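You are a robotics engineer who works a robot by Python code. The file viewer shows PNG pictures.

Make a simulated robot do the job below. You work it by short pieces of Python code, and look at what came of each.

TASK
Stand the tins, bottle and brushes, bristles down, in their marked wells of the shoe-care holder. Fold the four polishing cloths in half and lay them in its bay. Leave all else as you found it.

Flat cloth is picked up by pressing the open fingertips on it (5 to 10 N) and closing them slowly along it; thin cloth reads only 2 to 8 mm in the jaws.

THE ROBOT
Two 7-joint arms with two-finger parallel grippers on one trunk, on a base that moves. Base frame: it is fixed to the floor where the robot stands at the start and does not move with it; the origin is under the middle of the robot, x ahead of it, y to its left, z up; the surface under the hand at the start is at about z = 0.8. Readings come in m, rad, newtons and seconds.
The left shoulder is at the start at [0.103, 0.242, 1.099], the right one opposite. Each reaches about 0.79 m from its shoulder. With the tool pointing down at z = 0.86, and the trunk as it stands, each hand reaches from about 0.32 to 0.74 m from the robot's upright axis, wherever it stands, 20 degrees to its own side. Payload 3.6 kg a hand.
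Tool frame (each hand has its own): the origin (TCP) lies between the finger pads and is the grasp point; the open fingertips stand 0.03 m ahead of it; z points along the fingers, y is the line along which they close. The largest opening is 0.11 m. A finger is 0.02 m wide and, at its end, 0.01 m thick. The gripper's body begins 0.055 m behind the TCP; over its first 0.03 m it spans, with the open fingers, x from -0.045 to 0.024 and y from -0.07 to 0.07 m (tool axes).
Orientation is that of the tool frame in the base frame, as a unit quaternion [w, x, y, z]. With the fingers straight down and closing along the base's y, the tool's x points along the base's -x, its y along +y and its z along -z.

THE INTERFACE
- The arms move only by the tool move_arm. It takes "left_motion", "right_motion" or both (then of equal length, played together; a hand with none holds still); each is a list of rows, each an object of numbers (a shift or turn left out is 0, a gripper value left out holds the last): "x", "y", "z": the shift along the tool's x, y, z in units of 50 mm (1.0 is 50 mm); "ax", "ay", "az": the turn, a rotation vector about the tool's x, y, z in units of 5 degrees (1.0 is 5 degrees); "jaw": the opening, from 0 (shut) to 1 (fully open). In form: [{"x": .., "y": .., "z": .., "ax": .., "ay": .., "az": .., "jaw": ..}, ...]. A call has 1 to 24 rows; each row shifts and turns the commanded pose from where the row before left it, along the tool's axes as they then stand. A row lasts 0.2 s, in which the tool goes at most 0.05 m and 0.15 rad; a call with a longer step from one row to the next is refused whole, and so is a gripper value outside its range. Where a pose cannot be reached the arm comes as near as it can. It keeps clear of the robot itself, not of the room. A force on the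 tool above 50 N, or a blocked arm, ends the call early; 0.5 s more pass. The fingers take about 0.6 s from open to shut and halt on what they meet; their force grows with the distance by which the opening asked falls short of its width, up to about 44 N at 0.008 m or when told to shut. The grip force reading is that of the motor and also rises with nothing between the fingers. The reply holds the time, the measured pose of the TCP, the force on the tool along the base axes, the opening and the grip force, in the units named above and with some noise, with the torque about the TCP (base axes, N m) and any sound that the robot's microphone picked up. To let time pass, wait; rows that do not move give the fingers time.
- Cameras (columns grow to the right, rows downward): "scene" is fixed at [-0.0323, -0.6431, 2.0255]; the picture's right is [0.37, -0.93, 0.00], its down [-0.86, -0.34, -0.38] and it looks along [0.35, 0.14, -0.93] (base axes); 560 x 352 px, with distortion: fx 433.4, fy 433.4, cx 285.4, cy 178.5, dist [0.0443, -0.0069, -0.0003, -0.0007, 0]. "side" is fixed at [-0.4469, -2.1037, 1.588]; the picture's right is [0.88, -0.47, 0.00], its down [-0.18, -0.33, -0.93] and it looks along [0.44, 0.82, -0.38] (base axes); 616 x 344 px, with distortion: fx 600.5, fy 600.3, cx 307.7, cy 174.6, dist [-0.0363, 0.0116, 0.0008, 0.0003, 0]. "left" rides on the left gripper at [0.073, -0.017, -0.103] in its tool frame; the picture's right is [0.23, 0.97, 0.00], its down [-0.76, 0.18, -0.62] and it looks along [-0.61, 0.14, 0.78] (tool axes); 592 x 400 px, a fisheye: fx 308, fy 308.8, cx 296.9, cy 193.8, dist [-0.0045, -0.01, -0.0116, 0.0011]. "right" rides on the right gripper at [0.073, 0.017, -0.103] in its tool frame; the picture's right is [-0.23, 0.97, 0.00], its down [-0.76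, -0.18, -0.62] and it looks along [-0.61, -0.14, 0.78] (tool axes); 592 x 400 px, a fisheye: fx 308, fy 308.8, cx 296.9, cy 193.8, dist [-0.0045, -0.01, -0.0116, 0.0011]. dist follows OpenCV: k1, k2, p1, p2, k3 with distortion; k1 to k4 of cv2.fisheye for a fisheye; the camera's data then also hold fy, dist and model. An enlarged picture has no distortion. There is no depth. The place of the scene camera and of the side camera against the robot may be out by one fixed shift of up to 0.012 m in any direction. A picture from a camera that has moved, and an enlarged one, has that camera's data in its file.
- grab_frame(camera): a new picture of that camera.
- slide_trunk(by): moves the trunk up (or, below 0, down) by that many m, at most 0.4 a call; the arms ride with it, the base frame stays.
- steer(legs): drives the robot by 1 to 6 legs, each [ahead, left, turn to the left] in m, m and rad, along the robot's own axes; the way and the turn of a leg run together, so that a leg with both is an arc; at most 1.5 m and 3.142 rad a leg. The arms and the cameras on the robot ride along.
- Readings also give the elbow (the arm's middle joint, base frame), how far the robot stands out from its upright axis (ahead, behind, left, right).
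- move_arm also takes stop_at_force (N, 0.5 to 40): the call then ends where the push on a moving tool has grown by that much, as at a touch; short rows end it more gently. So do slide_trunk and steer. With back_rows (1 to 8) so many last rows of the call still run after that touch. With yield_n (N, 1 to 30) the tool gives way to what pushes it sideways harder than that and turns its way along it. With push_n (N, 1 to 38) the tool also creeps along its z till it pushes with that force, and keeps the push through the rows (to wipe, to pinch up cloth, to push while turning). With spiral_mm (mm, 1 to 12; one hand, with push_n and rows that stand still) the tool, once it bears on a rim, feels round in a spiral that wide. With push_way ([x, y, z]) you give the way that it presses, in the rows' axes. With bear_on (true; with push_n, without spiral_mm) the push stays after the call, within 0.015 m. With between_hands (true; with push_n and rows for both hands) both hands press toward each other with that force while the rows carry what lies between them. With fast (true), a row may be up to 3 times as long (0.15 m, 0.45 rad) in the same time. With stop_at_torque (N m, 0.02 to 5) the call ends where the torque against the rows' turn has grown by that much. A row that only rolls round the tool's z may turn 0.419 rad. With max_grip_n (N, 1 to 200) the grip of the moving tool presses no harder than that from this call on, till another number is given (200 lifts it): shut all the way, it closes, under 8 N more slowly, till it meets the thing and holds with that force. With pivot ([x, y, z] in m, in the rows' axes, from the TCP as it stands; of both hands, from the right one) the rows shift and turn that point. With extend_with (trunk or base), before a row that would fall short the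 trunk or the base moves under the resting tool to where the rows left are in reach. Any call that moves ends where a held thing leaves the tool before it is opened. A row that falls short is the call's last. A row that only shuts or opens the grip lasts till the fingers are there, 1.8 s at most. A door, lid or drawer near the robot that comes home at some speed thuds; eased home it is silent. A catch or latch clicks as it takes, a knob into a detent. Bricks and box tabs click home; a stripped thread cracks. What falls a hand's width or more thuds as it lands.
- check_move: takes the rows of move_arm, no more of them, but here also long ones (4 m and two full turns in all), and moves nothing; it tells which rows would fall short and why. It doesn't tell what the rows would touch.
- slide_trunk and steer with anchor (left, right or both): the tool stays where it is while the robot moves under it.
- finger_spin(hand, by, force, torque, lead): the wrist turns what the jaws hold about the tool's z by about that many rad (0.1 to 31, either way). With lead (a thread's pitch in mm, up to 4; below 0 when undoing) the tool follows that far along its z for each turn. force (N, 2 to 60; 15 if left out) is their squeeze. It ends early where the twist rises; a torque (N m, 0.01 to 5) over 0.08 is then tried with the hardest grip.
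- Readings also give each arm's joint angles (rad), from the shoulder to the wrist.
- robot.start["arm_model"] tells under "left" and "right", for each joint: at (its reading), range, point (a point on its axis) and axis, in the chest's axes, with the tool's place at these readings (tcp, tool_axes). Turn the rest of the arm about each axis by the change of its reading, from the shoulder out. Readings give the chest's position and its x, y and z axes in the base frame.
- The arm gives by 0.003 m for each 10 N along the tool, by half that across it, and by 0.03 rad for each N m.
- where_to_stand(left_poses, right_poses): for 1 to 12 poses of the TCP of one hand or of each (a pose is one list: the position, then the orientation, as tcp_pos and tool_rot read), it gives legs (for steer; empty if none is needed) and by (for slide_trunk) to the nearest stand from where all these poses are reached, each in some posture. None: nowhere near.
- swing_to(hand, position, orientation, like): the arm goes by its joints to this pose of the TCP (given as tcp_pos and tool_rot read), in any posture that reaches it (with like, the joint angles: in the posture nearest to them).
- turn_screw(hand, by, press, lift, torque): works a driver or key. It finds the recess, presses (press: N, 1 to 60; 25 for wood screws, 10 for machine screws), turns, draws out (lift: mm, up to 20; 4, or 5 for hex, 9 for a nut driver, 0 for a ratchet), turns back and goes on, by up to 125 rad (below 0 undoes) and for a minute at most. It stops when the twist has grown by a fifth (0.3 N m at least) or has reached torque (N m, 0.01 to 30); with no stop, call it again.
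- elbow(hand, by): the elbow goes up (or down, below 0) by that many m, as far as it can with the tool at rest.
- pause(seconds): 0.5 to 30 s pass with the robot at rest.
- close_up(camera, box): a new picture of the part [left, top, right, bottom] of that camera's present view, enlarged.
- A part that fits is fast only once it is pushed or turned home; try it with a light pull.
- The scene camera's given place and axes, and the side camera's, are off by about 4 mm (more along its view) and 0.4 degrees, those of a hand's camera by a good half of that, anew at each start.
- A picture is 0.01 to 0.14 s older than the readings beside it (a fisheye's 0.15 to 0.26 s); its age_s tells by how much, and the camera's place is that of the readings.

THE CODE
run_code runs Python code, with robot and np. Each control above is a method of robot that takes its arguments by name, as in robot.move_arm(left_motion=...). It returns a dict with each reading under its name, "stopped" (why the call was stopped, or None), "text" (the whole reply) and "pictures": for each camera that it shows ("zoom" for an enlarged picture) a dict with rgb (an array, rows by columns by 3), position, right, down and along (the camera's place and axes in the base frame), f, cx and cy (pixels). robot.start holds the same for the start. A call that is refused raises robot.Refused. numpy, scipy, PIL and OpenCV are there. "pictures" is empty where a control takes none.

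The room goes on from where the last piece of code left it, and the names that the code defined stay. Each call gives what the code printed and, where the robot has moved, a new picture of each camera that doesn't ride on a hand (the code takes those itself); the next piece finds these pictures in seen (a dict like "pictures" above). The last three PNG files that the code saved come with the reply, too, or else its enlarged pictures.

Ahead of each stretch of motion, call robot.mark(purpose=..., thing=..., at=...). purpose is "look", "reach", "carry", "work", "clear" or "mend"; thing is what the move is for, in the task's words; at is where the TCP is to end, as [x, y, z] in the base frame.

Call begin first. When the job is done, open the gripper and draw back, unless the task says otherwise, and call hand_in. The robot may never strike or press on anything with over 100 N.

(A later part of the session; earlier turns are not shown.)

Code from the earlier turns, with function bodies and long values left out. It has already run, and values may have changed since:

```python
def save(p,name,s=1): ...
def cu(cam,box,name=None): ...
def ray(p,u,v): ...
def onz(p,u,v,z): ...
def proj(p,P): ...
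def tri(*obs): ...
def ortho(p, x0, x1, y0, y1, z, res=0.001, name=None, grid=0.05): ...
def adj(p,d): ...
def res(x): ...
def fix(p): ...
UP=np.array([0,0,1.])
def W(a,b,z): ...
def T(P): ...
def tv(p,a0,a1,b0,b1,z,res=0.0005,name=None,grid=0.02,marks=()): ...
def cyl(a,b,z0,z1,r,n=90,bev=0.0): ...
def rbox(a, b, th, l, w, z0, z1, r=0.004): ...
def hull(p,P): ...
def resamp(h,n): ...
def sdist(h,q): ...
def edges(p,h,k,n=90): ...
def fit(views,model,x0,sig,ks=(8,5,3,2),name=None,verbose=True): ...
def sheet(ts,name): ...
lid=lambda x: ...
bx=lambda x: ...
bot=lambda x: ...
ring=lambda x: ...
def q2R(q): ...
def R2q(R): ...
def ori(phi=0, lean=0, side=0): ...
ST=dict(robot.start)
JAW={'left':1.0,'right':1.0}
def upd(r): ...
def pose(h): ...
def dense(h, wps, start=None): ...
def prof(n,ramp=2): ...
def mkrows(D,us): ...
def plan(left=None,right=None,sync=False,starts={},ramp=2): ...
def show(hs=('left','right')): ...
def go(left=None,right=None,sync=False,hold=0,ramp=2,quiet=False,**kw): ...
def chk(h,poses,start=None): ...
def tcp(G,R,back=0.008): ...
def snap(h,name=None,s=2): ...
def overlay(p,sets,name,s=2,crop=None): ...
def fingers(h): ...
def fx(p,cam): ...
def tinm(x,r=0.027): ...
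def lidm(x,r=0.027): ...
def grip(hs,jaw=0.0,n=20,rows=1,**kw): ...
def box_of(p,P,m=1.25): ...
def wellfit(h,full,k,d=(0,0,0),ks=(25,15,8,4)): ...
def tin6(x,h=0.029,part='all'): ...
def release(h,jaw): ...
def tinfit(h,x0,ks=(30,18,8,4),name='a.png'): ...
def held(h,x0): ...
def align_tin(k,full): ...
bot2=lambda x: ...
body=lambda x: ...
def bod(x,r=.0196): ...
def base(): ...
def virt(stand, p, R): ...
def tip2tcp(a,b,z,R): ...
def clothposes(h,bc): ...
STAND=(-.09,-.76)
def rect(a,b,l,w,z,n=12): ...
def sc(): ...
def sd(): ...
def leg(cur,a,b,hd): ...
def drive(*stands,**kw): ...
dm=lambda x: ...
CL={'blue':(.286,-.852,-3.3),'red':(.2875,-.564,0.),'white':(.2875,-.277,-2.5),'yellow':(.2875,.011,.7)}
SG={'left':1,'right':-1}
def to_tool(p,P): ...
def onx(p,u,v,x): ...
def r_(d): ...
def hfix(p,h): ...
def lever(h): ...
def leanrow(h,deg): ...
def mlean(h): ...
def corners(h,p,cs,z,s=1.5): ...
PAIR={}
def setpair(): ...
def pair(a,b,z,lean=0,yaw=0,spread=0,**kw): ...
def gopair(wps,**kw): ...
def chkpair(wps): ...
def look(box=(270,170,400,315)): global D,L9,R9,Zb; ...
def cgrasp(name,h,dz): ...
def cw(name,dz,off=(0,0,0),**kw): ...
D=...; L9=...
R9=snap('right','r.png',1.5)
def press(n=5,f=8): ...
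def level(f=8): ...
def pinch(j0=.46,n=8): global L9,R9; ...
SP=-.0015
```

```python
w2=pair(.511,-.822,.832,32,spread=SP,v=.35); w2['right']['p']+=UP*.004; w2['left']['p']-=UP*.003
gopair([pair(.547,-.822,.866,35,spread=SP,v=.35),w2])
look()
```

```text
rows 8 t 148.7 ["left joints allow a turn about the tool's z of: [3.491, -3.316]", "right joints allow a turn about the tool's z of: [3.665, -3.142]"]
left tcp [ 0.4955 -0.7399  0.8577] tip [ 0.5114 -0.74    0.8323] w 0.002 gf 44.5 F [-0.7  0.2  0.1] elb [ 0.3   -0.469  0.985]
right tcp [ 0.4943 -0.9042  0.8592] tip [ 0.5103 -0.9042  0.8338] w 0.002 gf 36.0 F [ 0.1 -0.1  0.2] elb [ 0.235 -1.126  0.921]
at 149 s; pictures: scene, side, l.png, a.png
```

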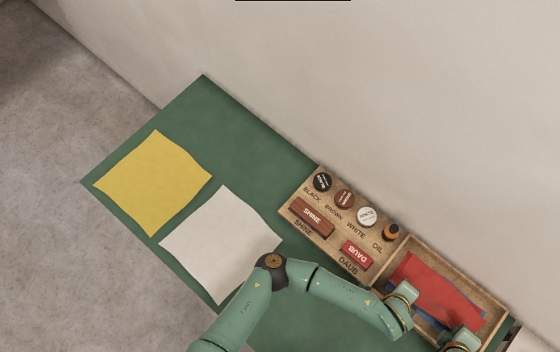

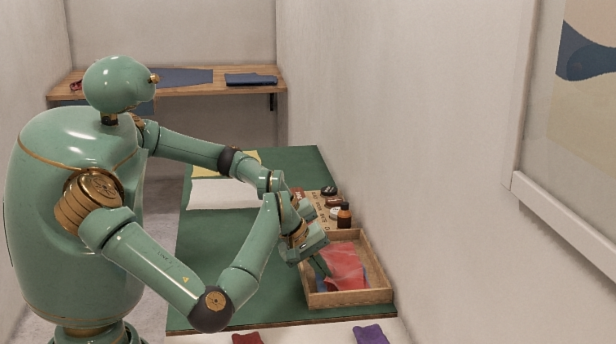

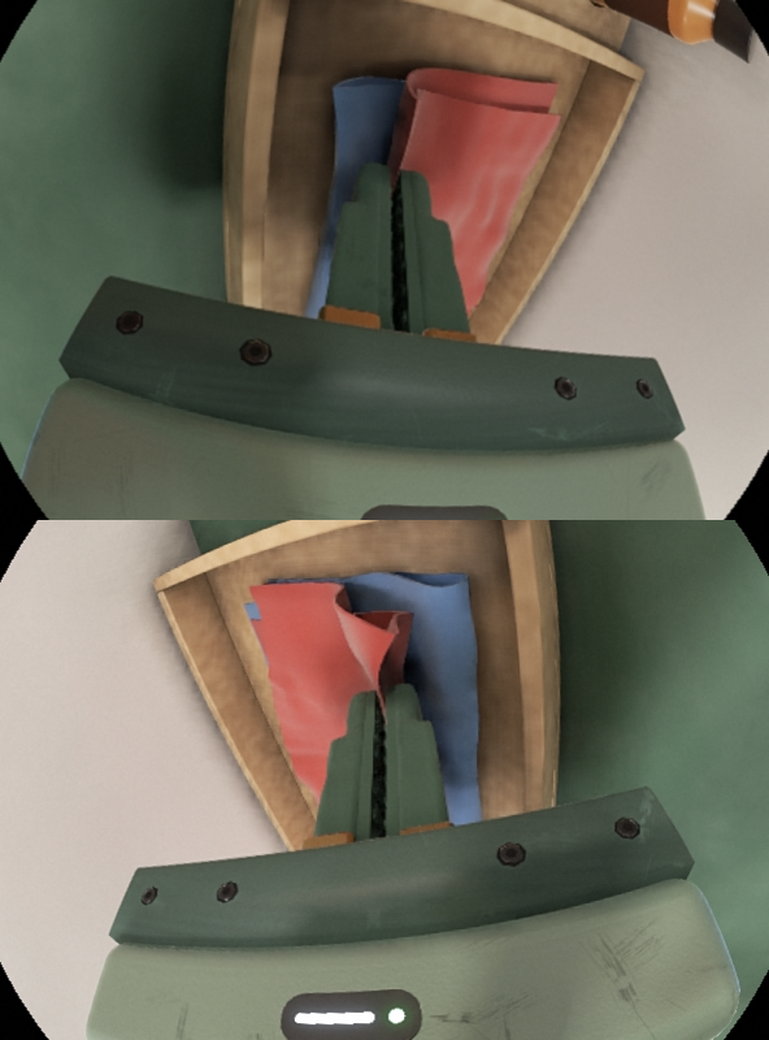

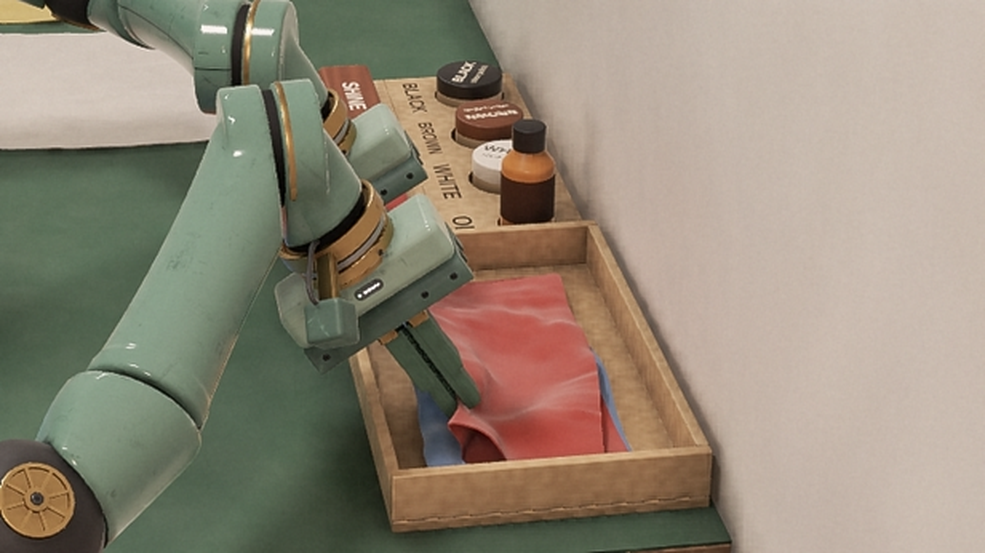

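```python
LEAN={'left':.5,'right':-.35}
def cw_rel(name,dz,stand,**kw):
    out={}
    for h in SG:
        p,R=virt(stand,*cgrasp(name,h,dz)); out[h]=dict(p=p,R=R,**kw)
    return out
CL['white']=(.2875+.006,-.277,-2.5); CL['yellow']=(.2875+.006,.011,.7)
SW=(-.092,-.473)
wps=[pair(.499,-.822,.862,32,v=.4,r=.015),pair(.465,-.80,.905,25,v=.8,jaw=.3),cw_rel('white',.04,SW,jaw=.46)]
if chkpair(wps):
    robot.mark(purpose='clear',thing='red cloth',at=wps[1]['left']['p'].tolist())
    r=upd(robot.move_arm(left_motion=[{'jaw':.16}],right_motion=[{'jaw':.16}])); JAW.update(left=.16,right=.16)
    gopair(wps)
    Zb=fx(cu('scene',[360,222,520,352]),'scene'); tv(Zb,0.44,0.68,-1.0,-0.64,0.815,0.0004,'t1.png',grid=0.02)
    D=fx(cu('side',[285,220,400,315]),'side'); save(D,'a.png',1.6)
```

```text
12 every row is in reach
rows 12 t 152.7 ["left joints allow a turn about the tool's z of: [3.665, -2.967]", "right joints allow a turn about the tool's z of: [2.793, -4.363]"]
left tcp [ 0.2985 -0.482   0.8753] tip [ 0.299  -0.482   0.8453] w 0.0493 gf 0.1 F [-0.1 -0.   0. ] elb [ 0.141 -0.238  1.048]
right tcp [ 0.288  -0.6519  0.8703] tip [ 0.2877 -0.6517  0.8403] w 0.0507 gf 0.0 F [ 0.1 -0.2  0.1] elb [ 0.297 -0.935  0.994]
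at 153 s; pictures: scene, side, t1.png, a.png
```

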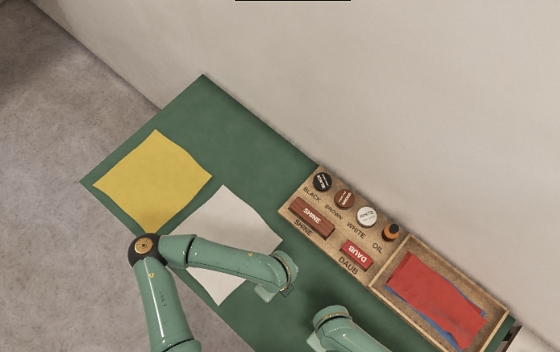

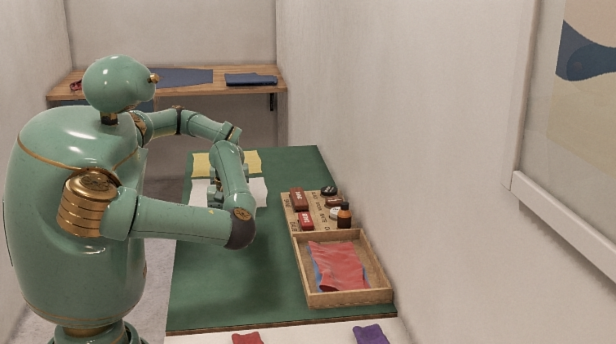

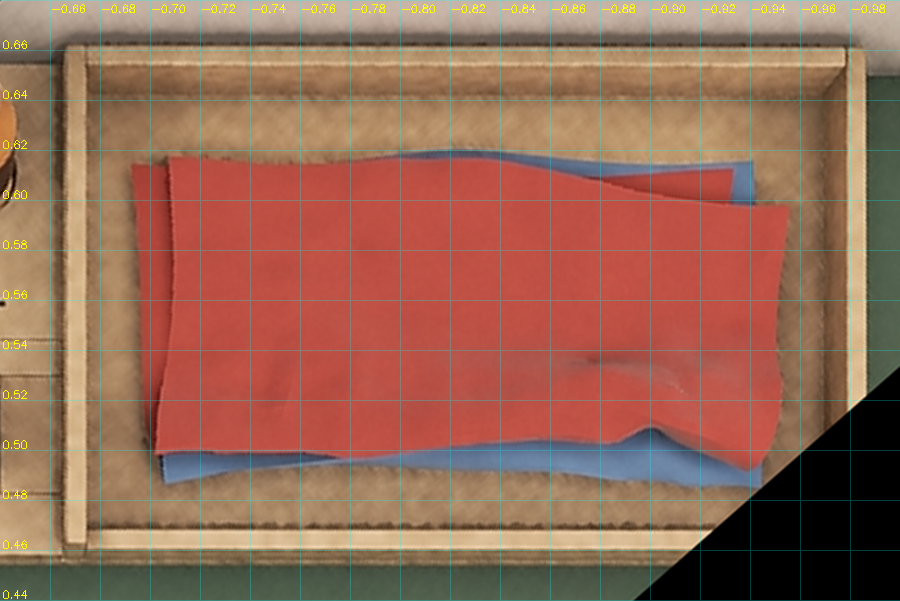

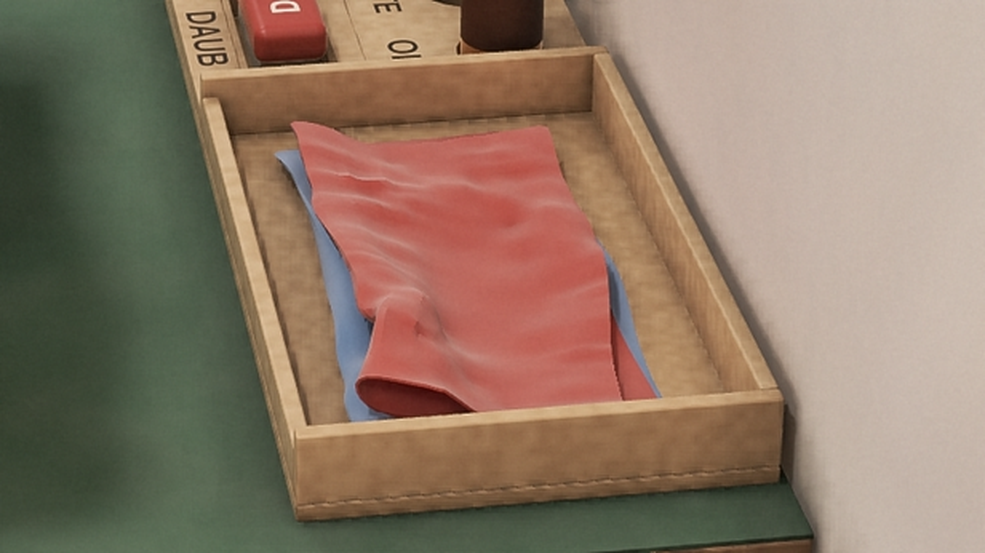

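```python
robot.mark(purpose='reach',thing='white cloth',at=cgrasp('white','left',0)[0].tolist())
r=drive(SW)
L9=snap('left');R9=snap('right')
save(np.vstack([L9['rgb'],R9['rgb']]),'l.png',1.5)
```

```text
legs [[-0.001, 0.287, 0.007]] t 155.1 None now [-0.0885 -0.4679] 0.11943496555201101
left tcp [ 0.2975 -0.1907  0.8755] tip [ 0.298  -0.1906  0.8455] w 0.0493 gf 0.0 F [-0.2  0.2 -0.1] elb [0.138 0.052 1.048]
right tcp [ 0.2884 -0.3612  0.8699] tip [ 0.2881 -0.3611  0.8399] w 0.0507 gf 0.1 F [ 0.1 -0.3  0.1] elb [ 0.297 -0.644  0.994]
at 155 s; pictures: scene, side, l.png
```

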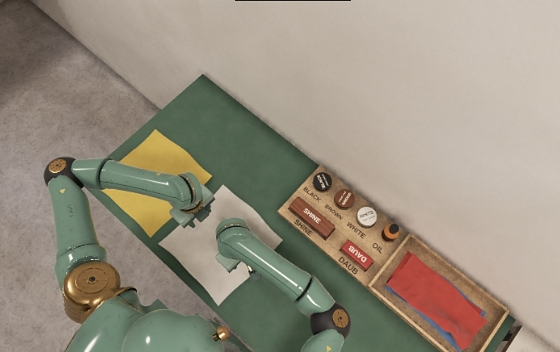

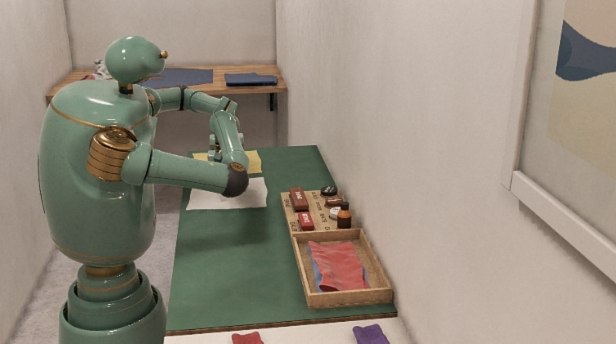

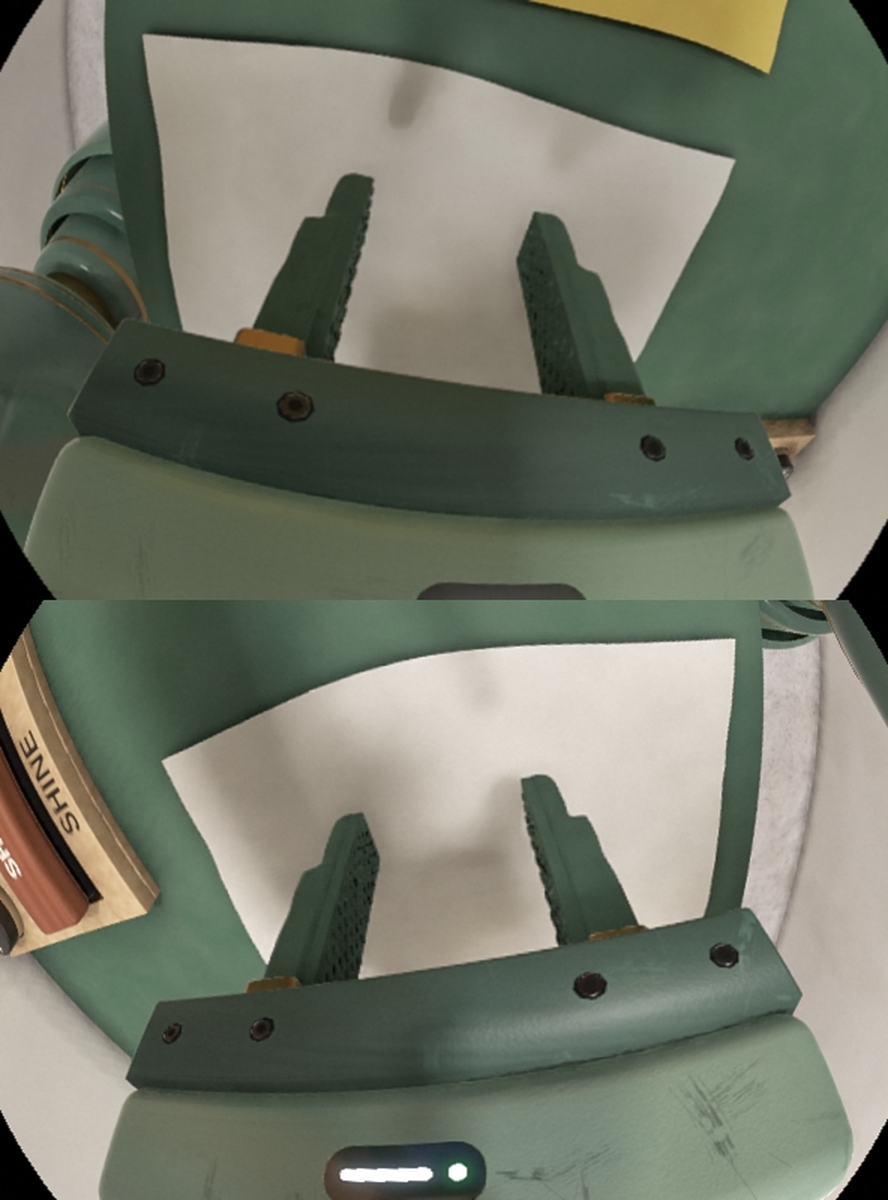

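```python
corners('left',L9,((143,34),(736,160)),.8075); corners('right',R9,((162,162),(735,39)),.802)
Zc=fx(cu('scene',[150,170,300,315]),'scene'); overlay(Zc,[fingers('left'),fingers('right')],'a.png',2)
```

```text
left [array([ 0.0398, -0.1307,  0.066 ]), array([0.0389, 0.1203, 0.0701])]
right [array([ 0.0413, -0.1193,  0.0669]), array([0.0399, 0.1296, 0.0688])]
at 155 s; pictures: a.png
```

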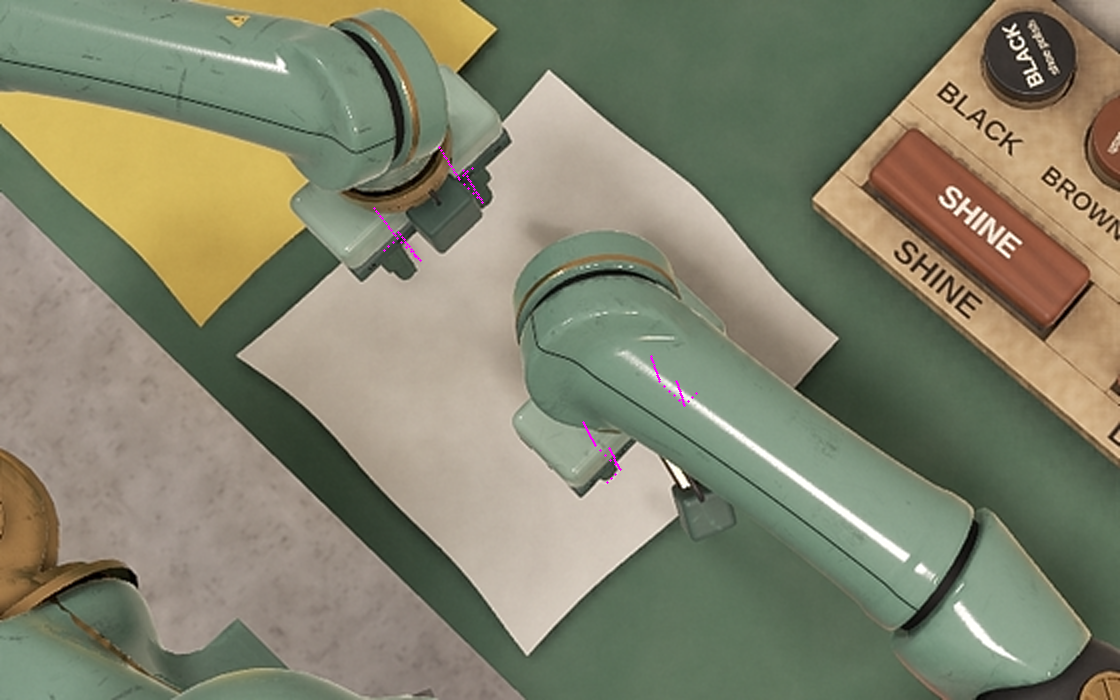

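```python
def level(f=9,tol=.012):
    for it in range(3):
        lv={h:lever(h) for h in SG}
        if max(abs(v) for v in lv.values())<tol: return True
        r=upd(robot.move_arm(**{h+'_motion':[leanrow(h,float(np.clip(lv[h]*(12 if abs(lv[h])<.024 else 20),-.6,.6))) if abs(lv[h])>.008 else {},{}] for h in SG},push_n=f))
        print({h:(round(float(lever(h)),4),round(float(mlean(h)),2),ST[h+'_force'][2]) for h in SG})
    return max(abs(lever(h)) for h in SG)<.014
def pinch(j0=.46,n=8,f=9):
    rows=[{'jaw':float(j)} for j in np.linspace(j0,0,n+1)[1:]]+[{'jaw':0.0}]
    r=upd(robot.move_arm(left_motion=rows,right_motion=rows,push_n=f)); JAW.update(left=0,right=0); show(); print(r['stopped'],r['time_s'])
    global L9,R9
    L9=snap('left');R9=snap('right')
    save(np.vstack([L9['rgb'],R9['rgb']]),'l.png',1.5)
def down(name,da):
    yaw=CL[name][2]; w={}
    for h,z in(('left',.8365),('right',.8305)):
        p,R=pose(h); q=p+W(da[h],0,0); q[2]=z; w[h]=[dict(p=q+UP*.01,R=ori(-90*SG[h]+yaw,LEAN[h]),v=.6,r=0),dict(p=q,v=.25)]
    go(**w,quiet=True)
    robot.mark(purpose='work',thing=name+' cloth',at=(w['left'][-1]['p']-UP*.002).tolist())
    press(4,9)
down('white',{'left':.002,'right':.002})
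if min(ST['left_force'][2],ST['right_force'][2])>5 and level(): pinch()
```

```text
left tcp [ 0.2999 -0.1901  0.8342] tip [ 0.3001 -0.1901  0.8042] w 0.0493 gf 0.0 F [0.4 2.1 9.5] elb [0.136 0.05  1.03 ]
right tcp [ 0.29   -0.3612  0.8278] tip [ 0.2898 -0.3611  0.7978] w 0.0507 gf 0.0 F [-0.5 -0.8  9.2] elb [ 0.284 -0.645  0.962]
None {'left': (np.float64(-0.0112), np.float64(0.48)), 'right': (np.float64(0.0046), np.float64(-0.34))}
left tcp [ 0.2996 -0.1908  0.8342] tip [ 0.2999 -0.1907  0.8042] w 0.002 gf 35.8 F [ 0.1 -1.8  8.2] elb [0.136 0.05  1.03 ]
right tcp [ 0.2903 -0.3604  0.8278] tip [ 0.2903 -0.3603  0.7978] w 0.002 gf 43.9 F [ 1.9  0.3 10.2] elb [ 0.284 -0.645  0.963]
None 160.9
at 161 s; pictures: scene, side, l.png
```

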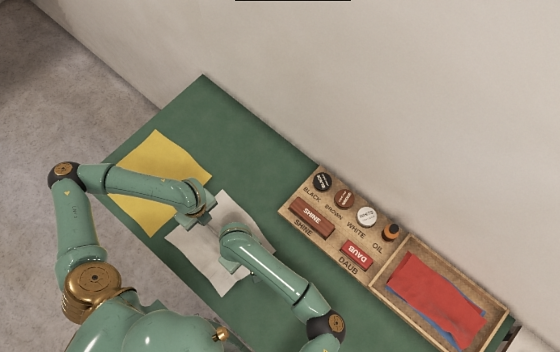

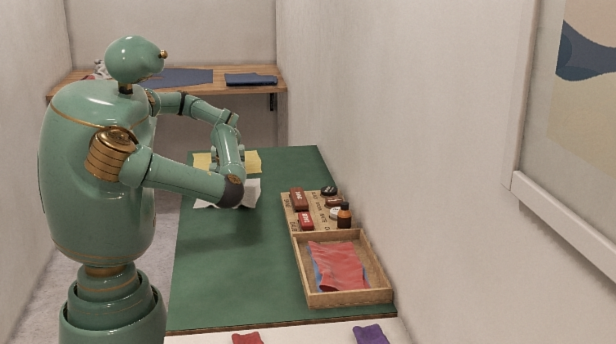

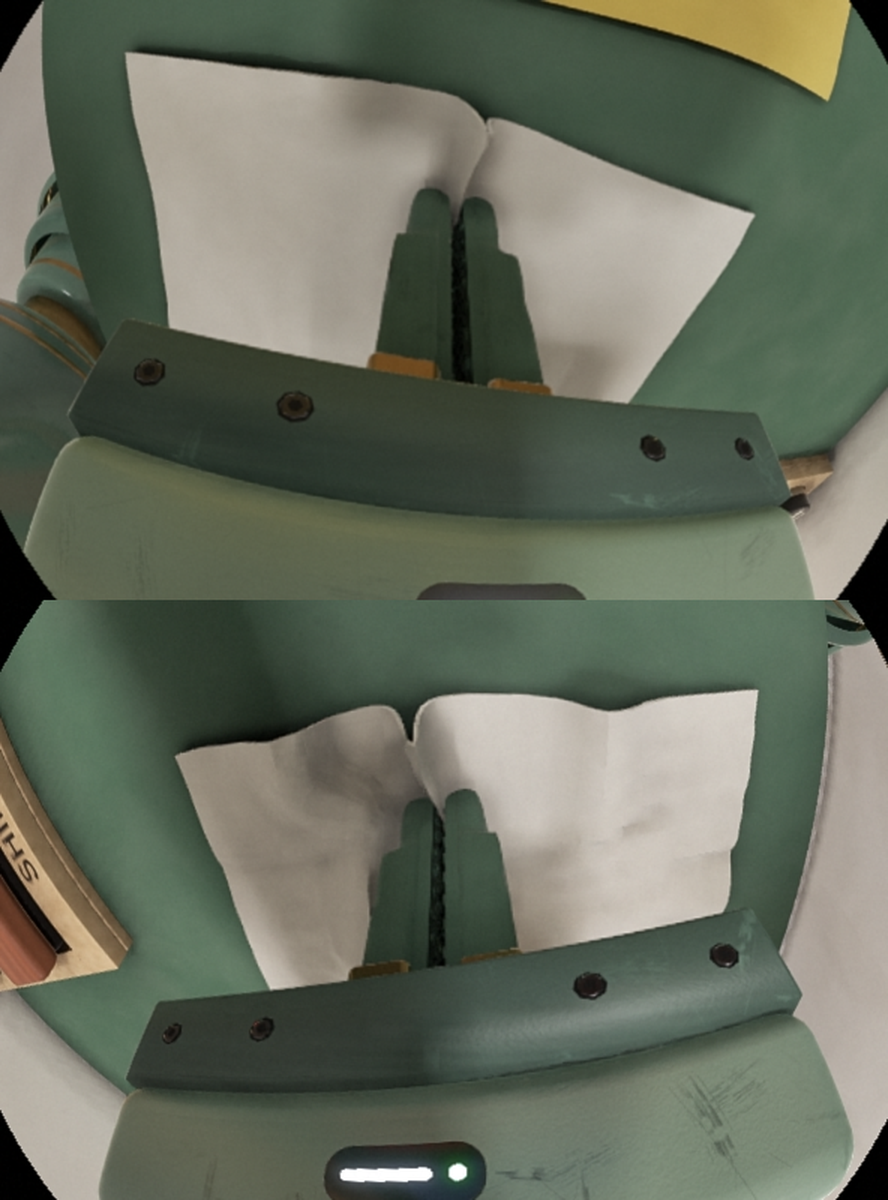

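```python
corners('left',L9,((125,53),(755,214)),.8075); corners('right',R9,((175,156),(758,90)),.802)
Zc=fx(cu('scene',[150,170,300,315]),'scene'); tv(Zc,0.14,0.44,-.44,-.12,0.803,0.0004,'t1.png',grid=0.02)
zl=cu('left',[230,40,390,200]); zr=cu('right',[195,40,375,220]); save(np.hstack([zl['rgb'],zr['rgb']]),'a.png')
setpair(); c=PAIR['c']
```

```text
left [array([ 0.0413, -0.1094,  0.0256]), array([0.0313, 0.1064, 0.028 ])]
right [array([ 0.0494, -0.0806,  0.0254]), array([0.031 , 0.1104, 0.0259])]
pair [ 0.2951 -0.2755  0.801 ] -3.250750465786844 0.16983011697733288
at 161 s; pictures: t1.png, a.png
```

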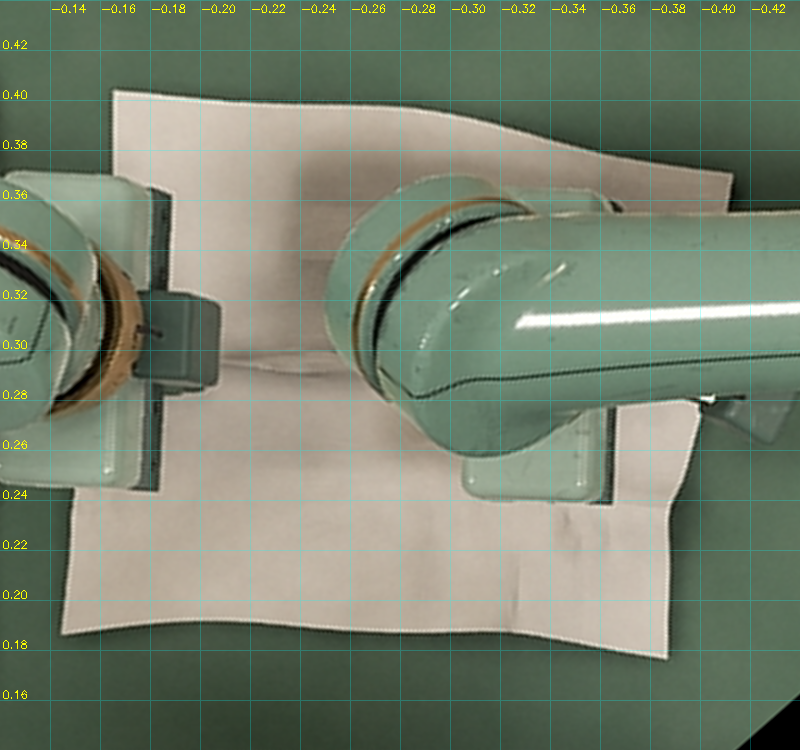

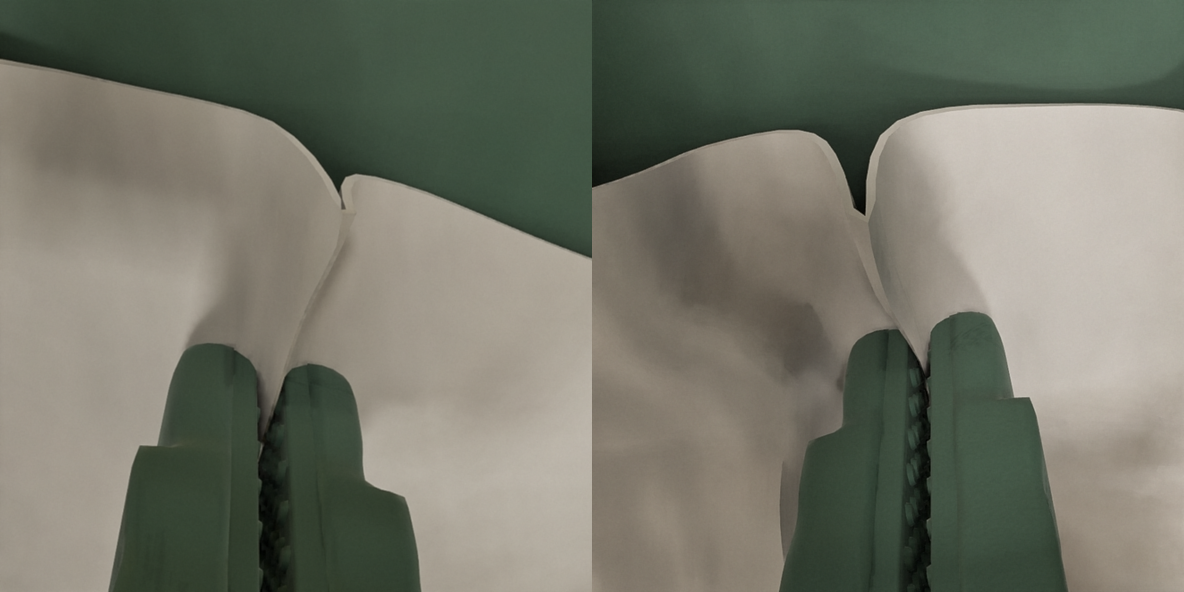

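```python
SP=-.0015
robot.mark(purpose='carry',thing='white cloth',at=pair(.512,-.822,.84,32)['left']['p'].tolist())
gopair([pair(c[0],c[1],.90,0,PAIR['yaw'],spread=SP/2,v=.55,r=.02),pair(c[0]+.01,c[1]-.01,.98,0,0,spread=SP,v=.6)])
if min(ST['left_grip_width'],ST['right_grip_width'])>.001:
    r=drive(STAND)
    wps=[pair(.49,-.80,.99,28,0,spread=SP,v=.85),pair(.622,-.822,.962,38,0,spread=SP,v=.55)]
    if chkpair(wps): gopair(wps)
look()
```

```text
rows 9 t 163.8 ["left joints allow a turn about the tool's z of: [3.665, -3.142]", "right joints allow a turn about the tool's z of: [2.793, -4.363]"]
left tcp [ 0.3056 -0.2017  1.0091] tip [ 0.3056 -0.2018  0.9791] w 0.002 gf 36.1 F [-0.5 -0.2 -0.4] elb [0.171 0.041 1.115]
right tcp [ 0.3055 -0.3687  1.0031] tip [ 0.3053 -0.3687  0.9731] w 0.002 gf 43.6 F [ 0.   0.  -0.1] elb [ 0.317 -0.646  1.113]
legs [[-0.002, -0.292, -0.002]] t 166.0 None now [-0.095  -0.7684] -0.39622705006572717
left tcp [ 0.3042 -0.4993  1.0098] tip [ 0.3042 -0.4993  0.9798] w 0.002 gf 35.4 F [-0.2 -0.6 -0.2] elb [ 0.171 -0.254  1.115]
right tcp [ 0.3035 -0.6662  1.0035] tip [ 0.3033 -0.6661  0.9735] w 0.002 gf 44.1 F [-0.2 -0.6 -0.1] elb [ 0.314 -0.942  1.112]
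14 every row is in reach
rows 14 t 170.6 ["left joints allow a turn about the tool's z of: [2.967, -3.491]", "right joints allow a turn about the tool's z of: [3.84, -2.793]"]
left tcp [ 0.6036 -0.7368  0.9886] tip [ 0.6221 -0.7369  0.9649] w 0.002 gf 35.6 F [-0.9  0.3  0. ] elb [ 0.319 -0.516  1.055]
right tcp [ 0.6032 -0.903   0.9829] tip [ 0.6217 -0.9031  0.9593] w 0.002 gf 44.2 F [-0.   0.1  0. ] elb [ 0.296 -1.079  1.003]
at 172 s; pictures: scene, side, l.png, a.png
```

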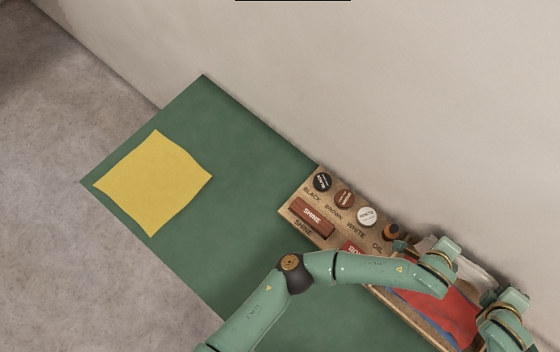

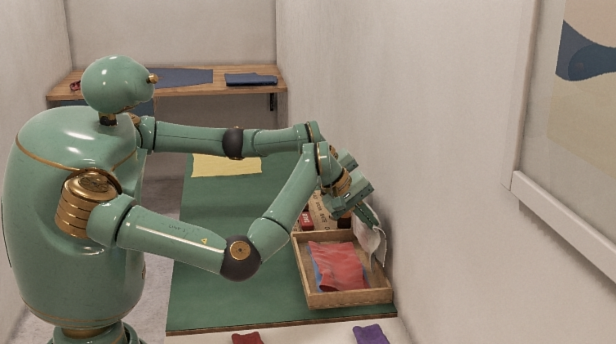

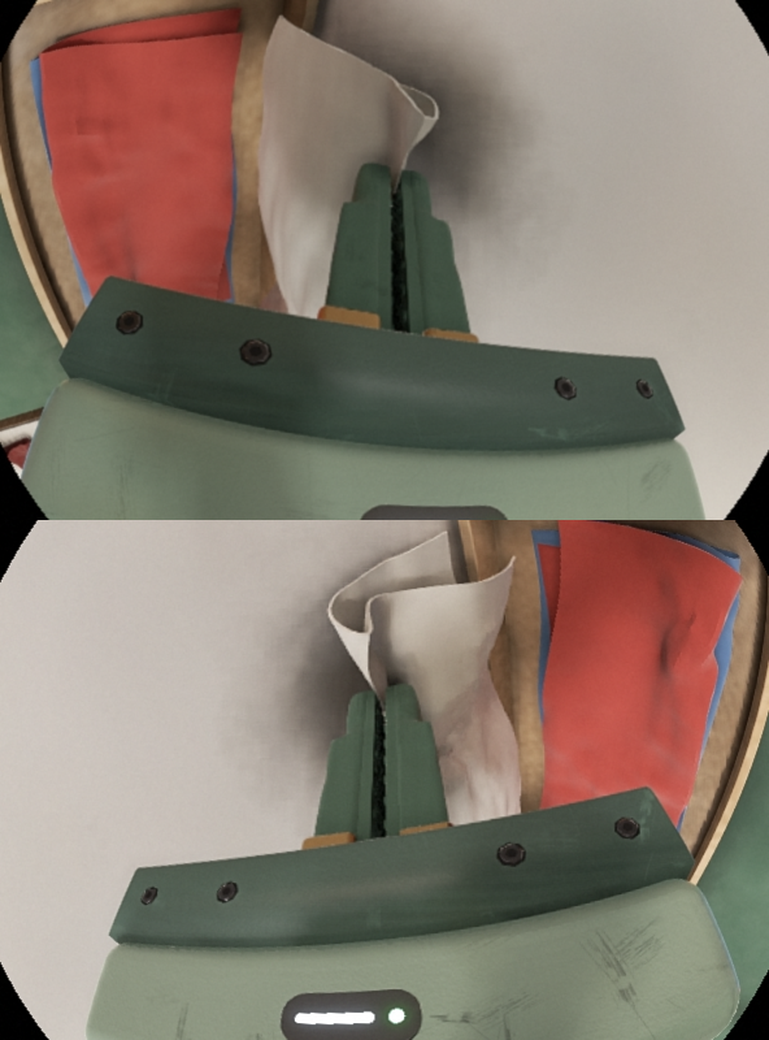

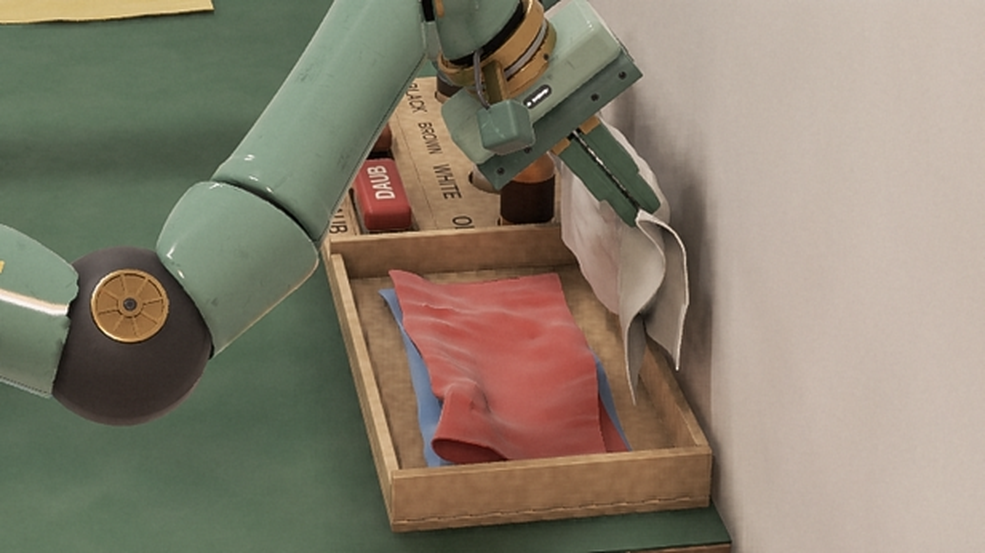

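```python
w2=pair(.498,-.822,.848,34,spread=SP,v=.35); w2['right']['p']+=UP*.004; w2['left']['p']-=UP*.004
gopair([pair(.612,-.822,.934,38,spread=SP,v=.35,r=.01),pair(.572,-.822,.911,38,spread=SP,v=.35),pair(.535,-.822,.877,36,spread=SP,v=.35),w2])
look()
```

```text
rows 13 t 174.6 ["left joints allow a turn about the tool's z of: [3.491, -3.316]", "right joints allow a turn about the tool's z of: [3.665, -3.316]"]
left tcp [ 0.4809 -0.739   0.8724] tip [ 0.4977 -0.739   0.8476] w 0.002 gf 36.1 F [-0.8  0.1  0.1] elb [ 0.29  -0.468  0.971]
right tcp [ 0.4804 -0.9057  0.874 ] tip [ 0.4971 -0.9057  0.8491] w 0.002 gf 43.6 F [0.2 0.2 0.3] elb [ 0.231 -1.132  0.921]
at 175 s; pictures: scene, side, l.png, a.png
```

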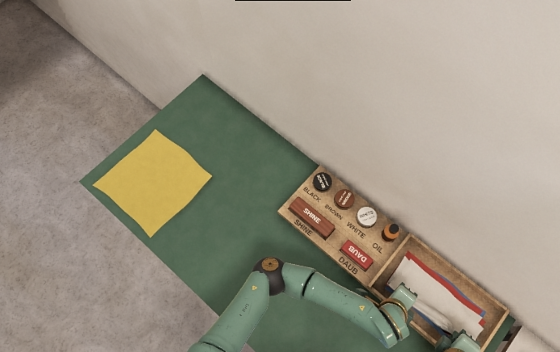

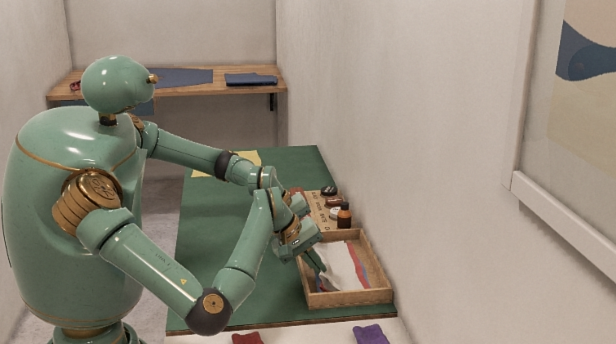

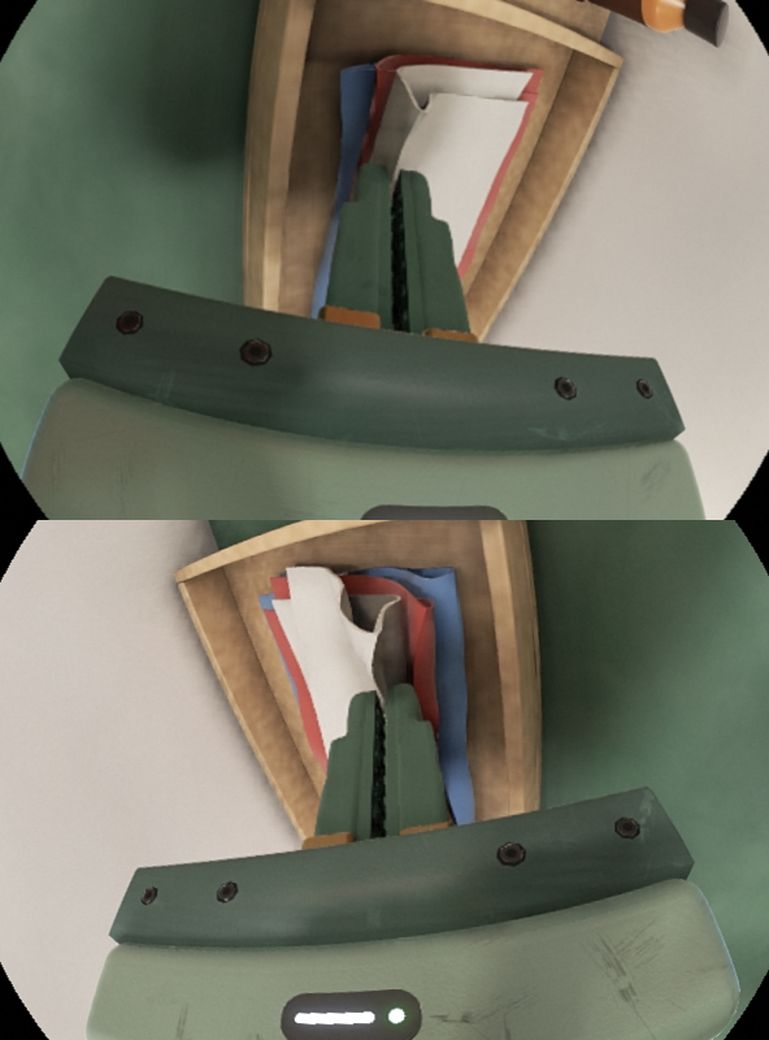

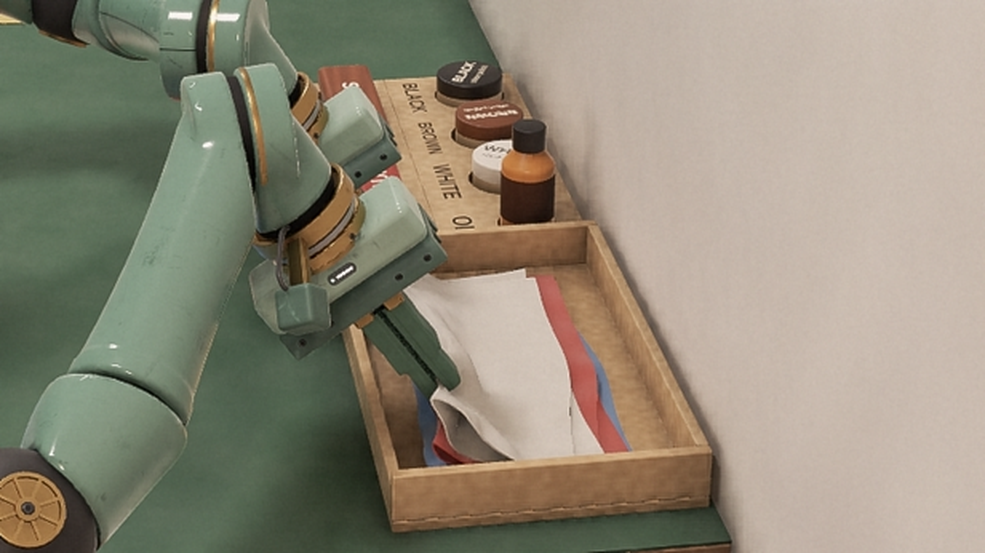

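```python
SY=(-.092,-.185)
CL['yellow']=(.2875,.011,.7); DAH={'left':.0095,'right':-.003}
wps=[pair(.483,-.822,.878,33,v=.4,r=.015),pair(.45,-.80,.915,25,v=.8,jaw=.3),cw_rel('yellow',.04,SY,jaw=.46)]
if chkpair(wps):
    robot.mark(purpose='clear',thing='white cloth',at=wps[1]['left']['p'].tolist())
    r=upd(robot.move_arm(left_motion=[{'jaw':.16}],right_motion=[{'jaw':.16}])); JAW.update(left=.16,right=.16)
    gopair(wps)
    Zb=fx(cu('scene',[360,222,520,352]),'scene'); tv(Zb,0.44,0.68,-1.0,-0.64,0.82,0.0004,'t1.png',grid=0.02)
    D=fx(cu('side',[285,220,400,315]),'side'); save(D,'a.png',1.6)
    Zy=fx(cu('scene',[85,115,225,245]),'scene'); tv(Zy,0.14,0.44,-.14,.17,0.802,0.0005,'t2.png',grid=0.02)
```

```text
11 every row is in reach
rows 11 t 178.6 ["left joints allow a turn about the tool's z of: [3.665, -2.793]", "right joints allow a turn about the tool's z of: [2.967, -4.189]"]
left tcp [ 0.2939 -0.4904  0.8758] tip [ 0.2944 -0.4904  0.8458] w 0.0503 gf 0.0 F [-0.3  0.1 -0.1] elb [ 0.139 -0.247  1.03 ]
right tcp [ 0.2836 -0.6611  0.8683] tip [ 0.2835 -0.6611  0.8383] w 0.0503 gf 0.1 F [ 0.1 -0.2  0.1] elb [ 0.294 -0.943  0.993]
at 179 s; pictures: scene, side, t1.png, a.png, t2.png
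```

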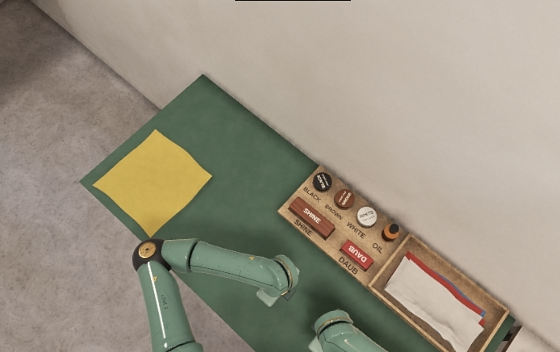

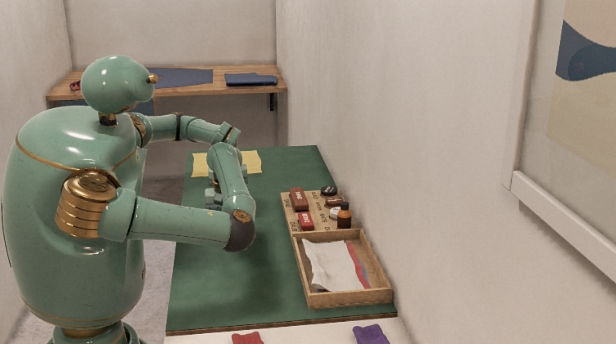

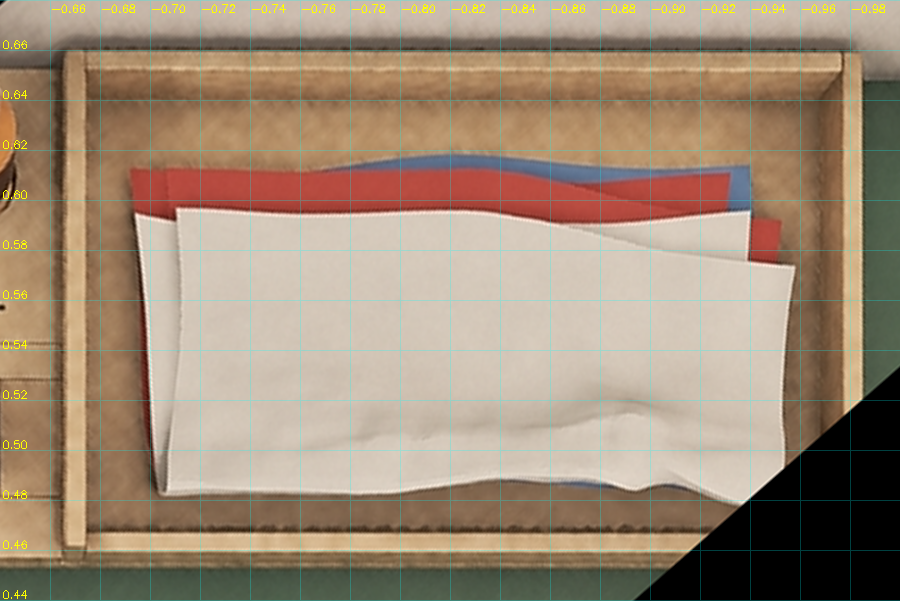

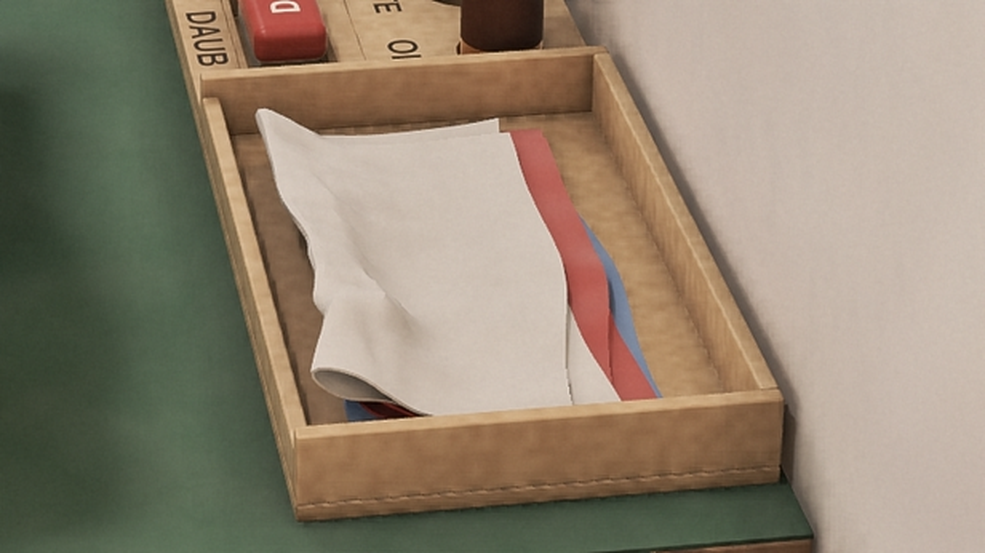

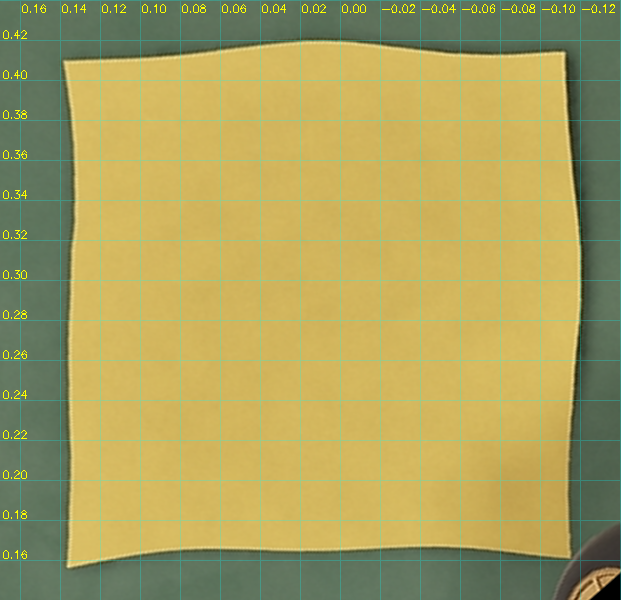

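```python
robot.mark(purpose='reach',thing='yellow cloth',at=cgrasp('yellow','left',0)[0].tolist())
r=drive(SY)
L9=snap('left');R9=snap('right')
save(np.vstack([L9['rgb'],R9['rgb']]),'l.png',1.5)
```

```text
legs [[0.001, 0.583, 0.007]] t 182.6 None now [-0.0931 -0.1833] -0.16704393201339768
left tcp [0.2928 0.0955 0.8758] tip [0.2931 0.0954 0.8458] w 0.0503 gf 0.1 F [ 0.   0.  -0.1] elb [0.136 0.338 1.03 ]
right tcp [ 0.2839 -0.0753  0.8683] tip [ 0.2838 -0.0753  0.8383] w 0.0503 gf 0.1 F [ 0.  -0.4  0.5] elb [ 0.297 -0.357  0.993]
at 183 s; pictures: scene, side, l.png
```

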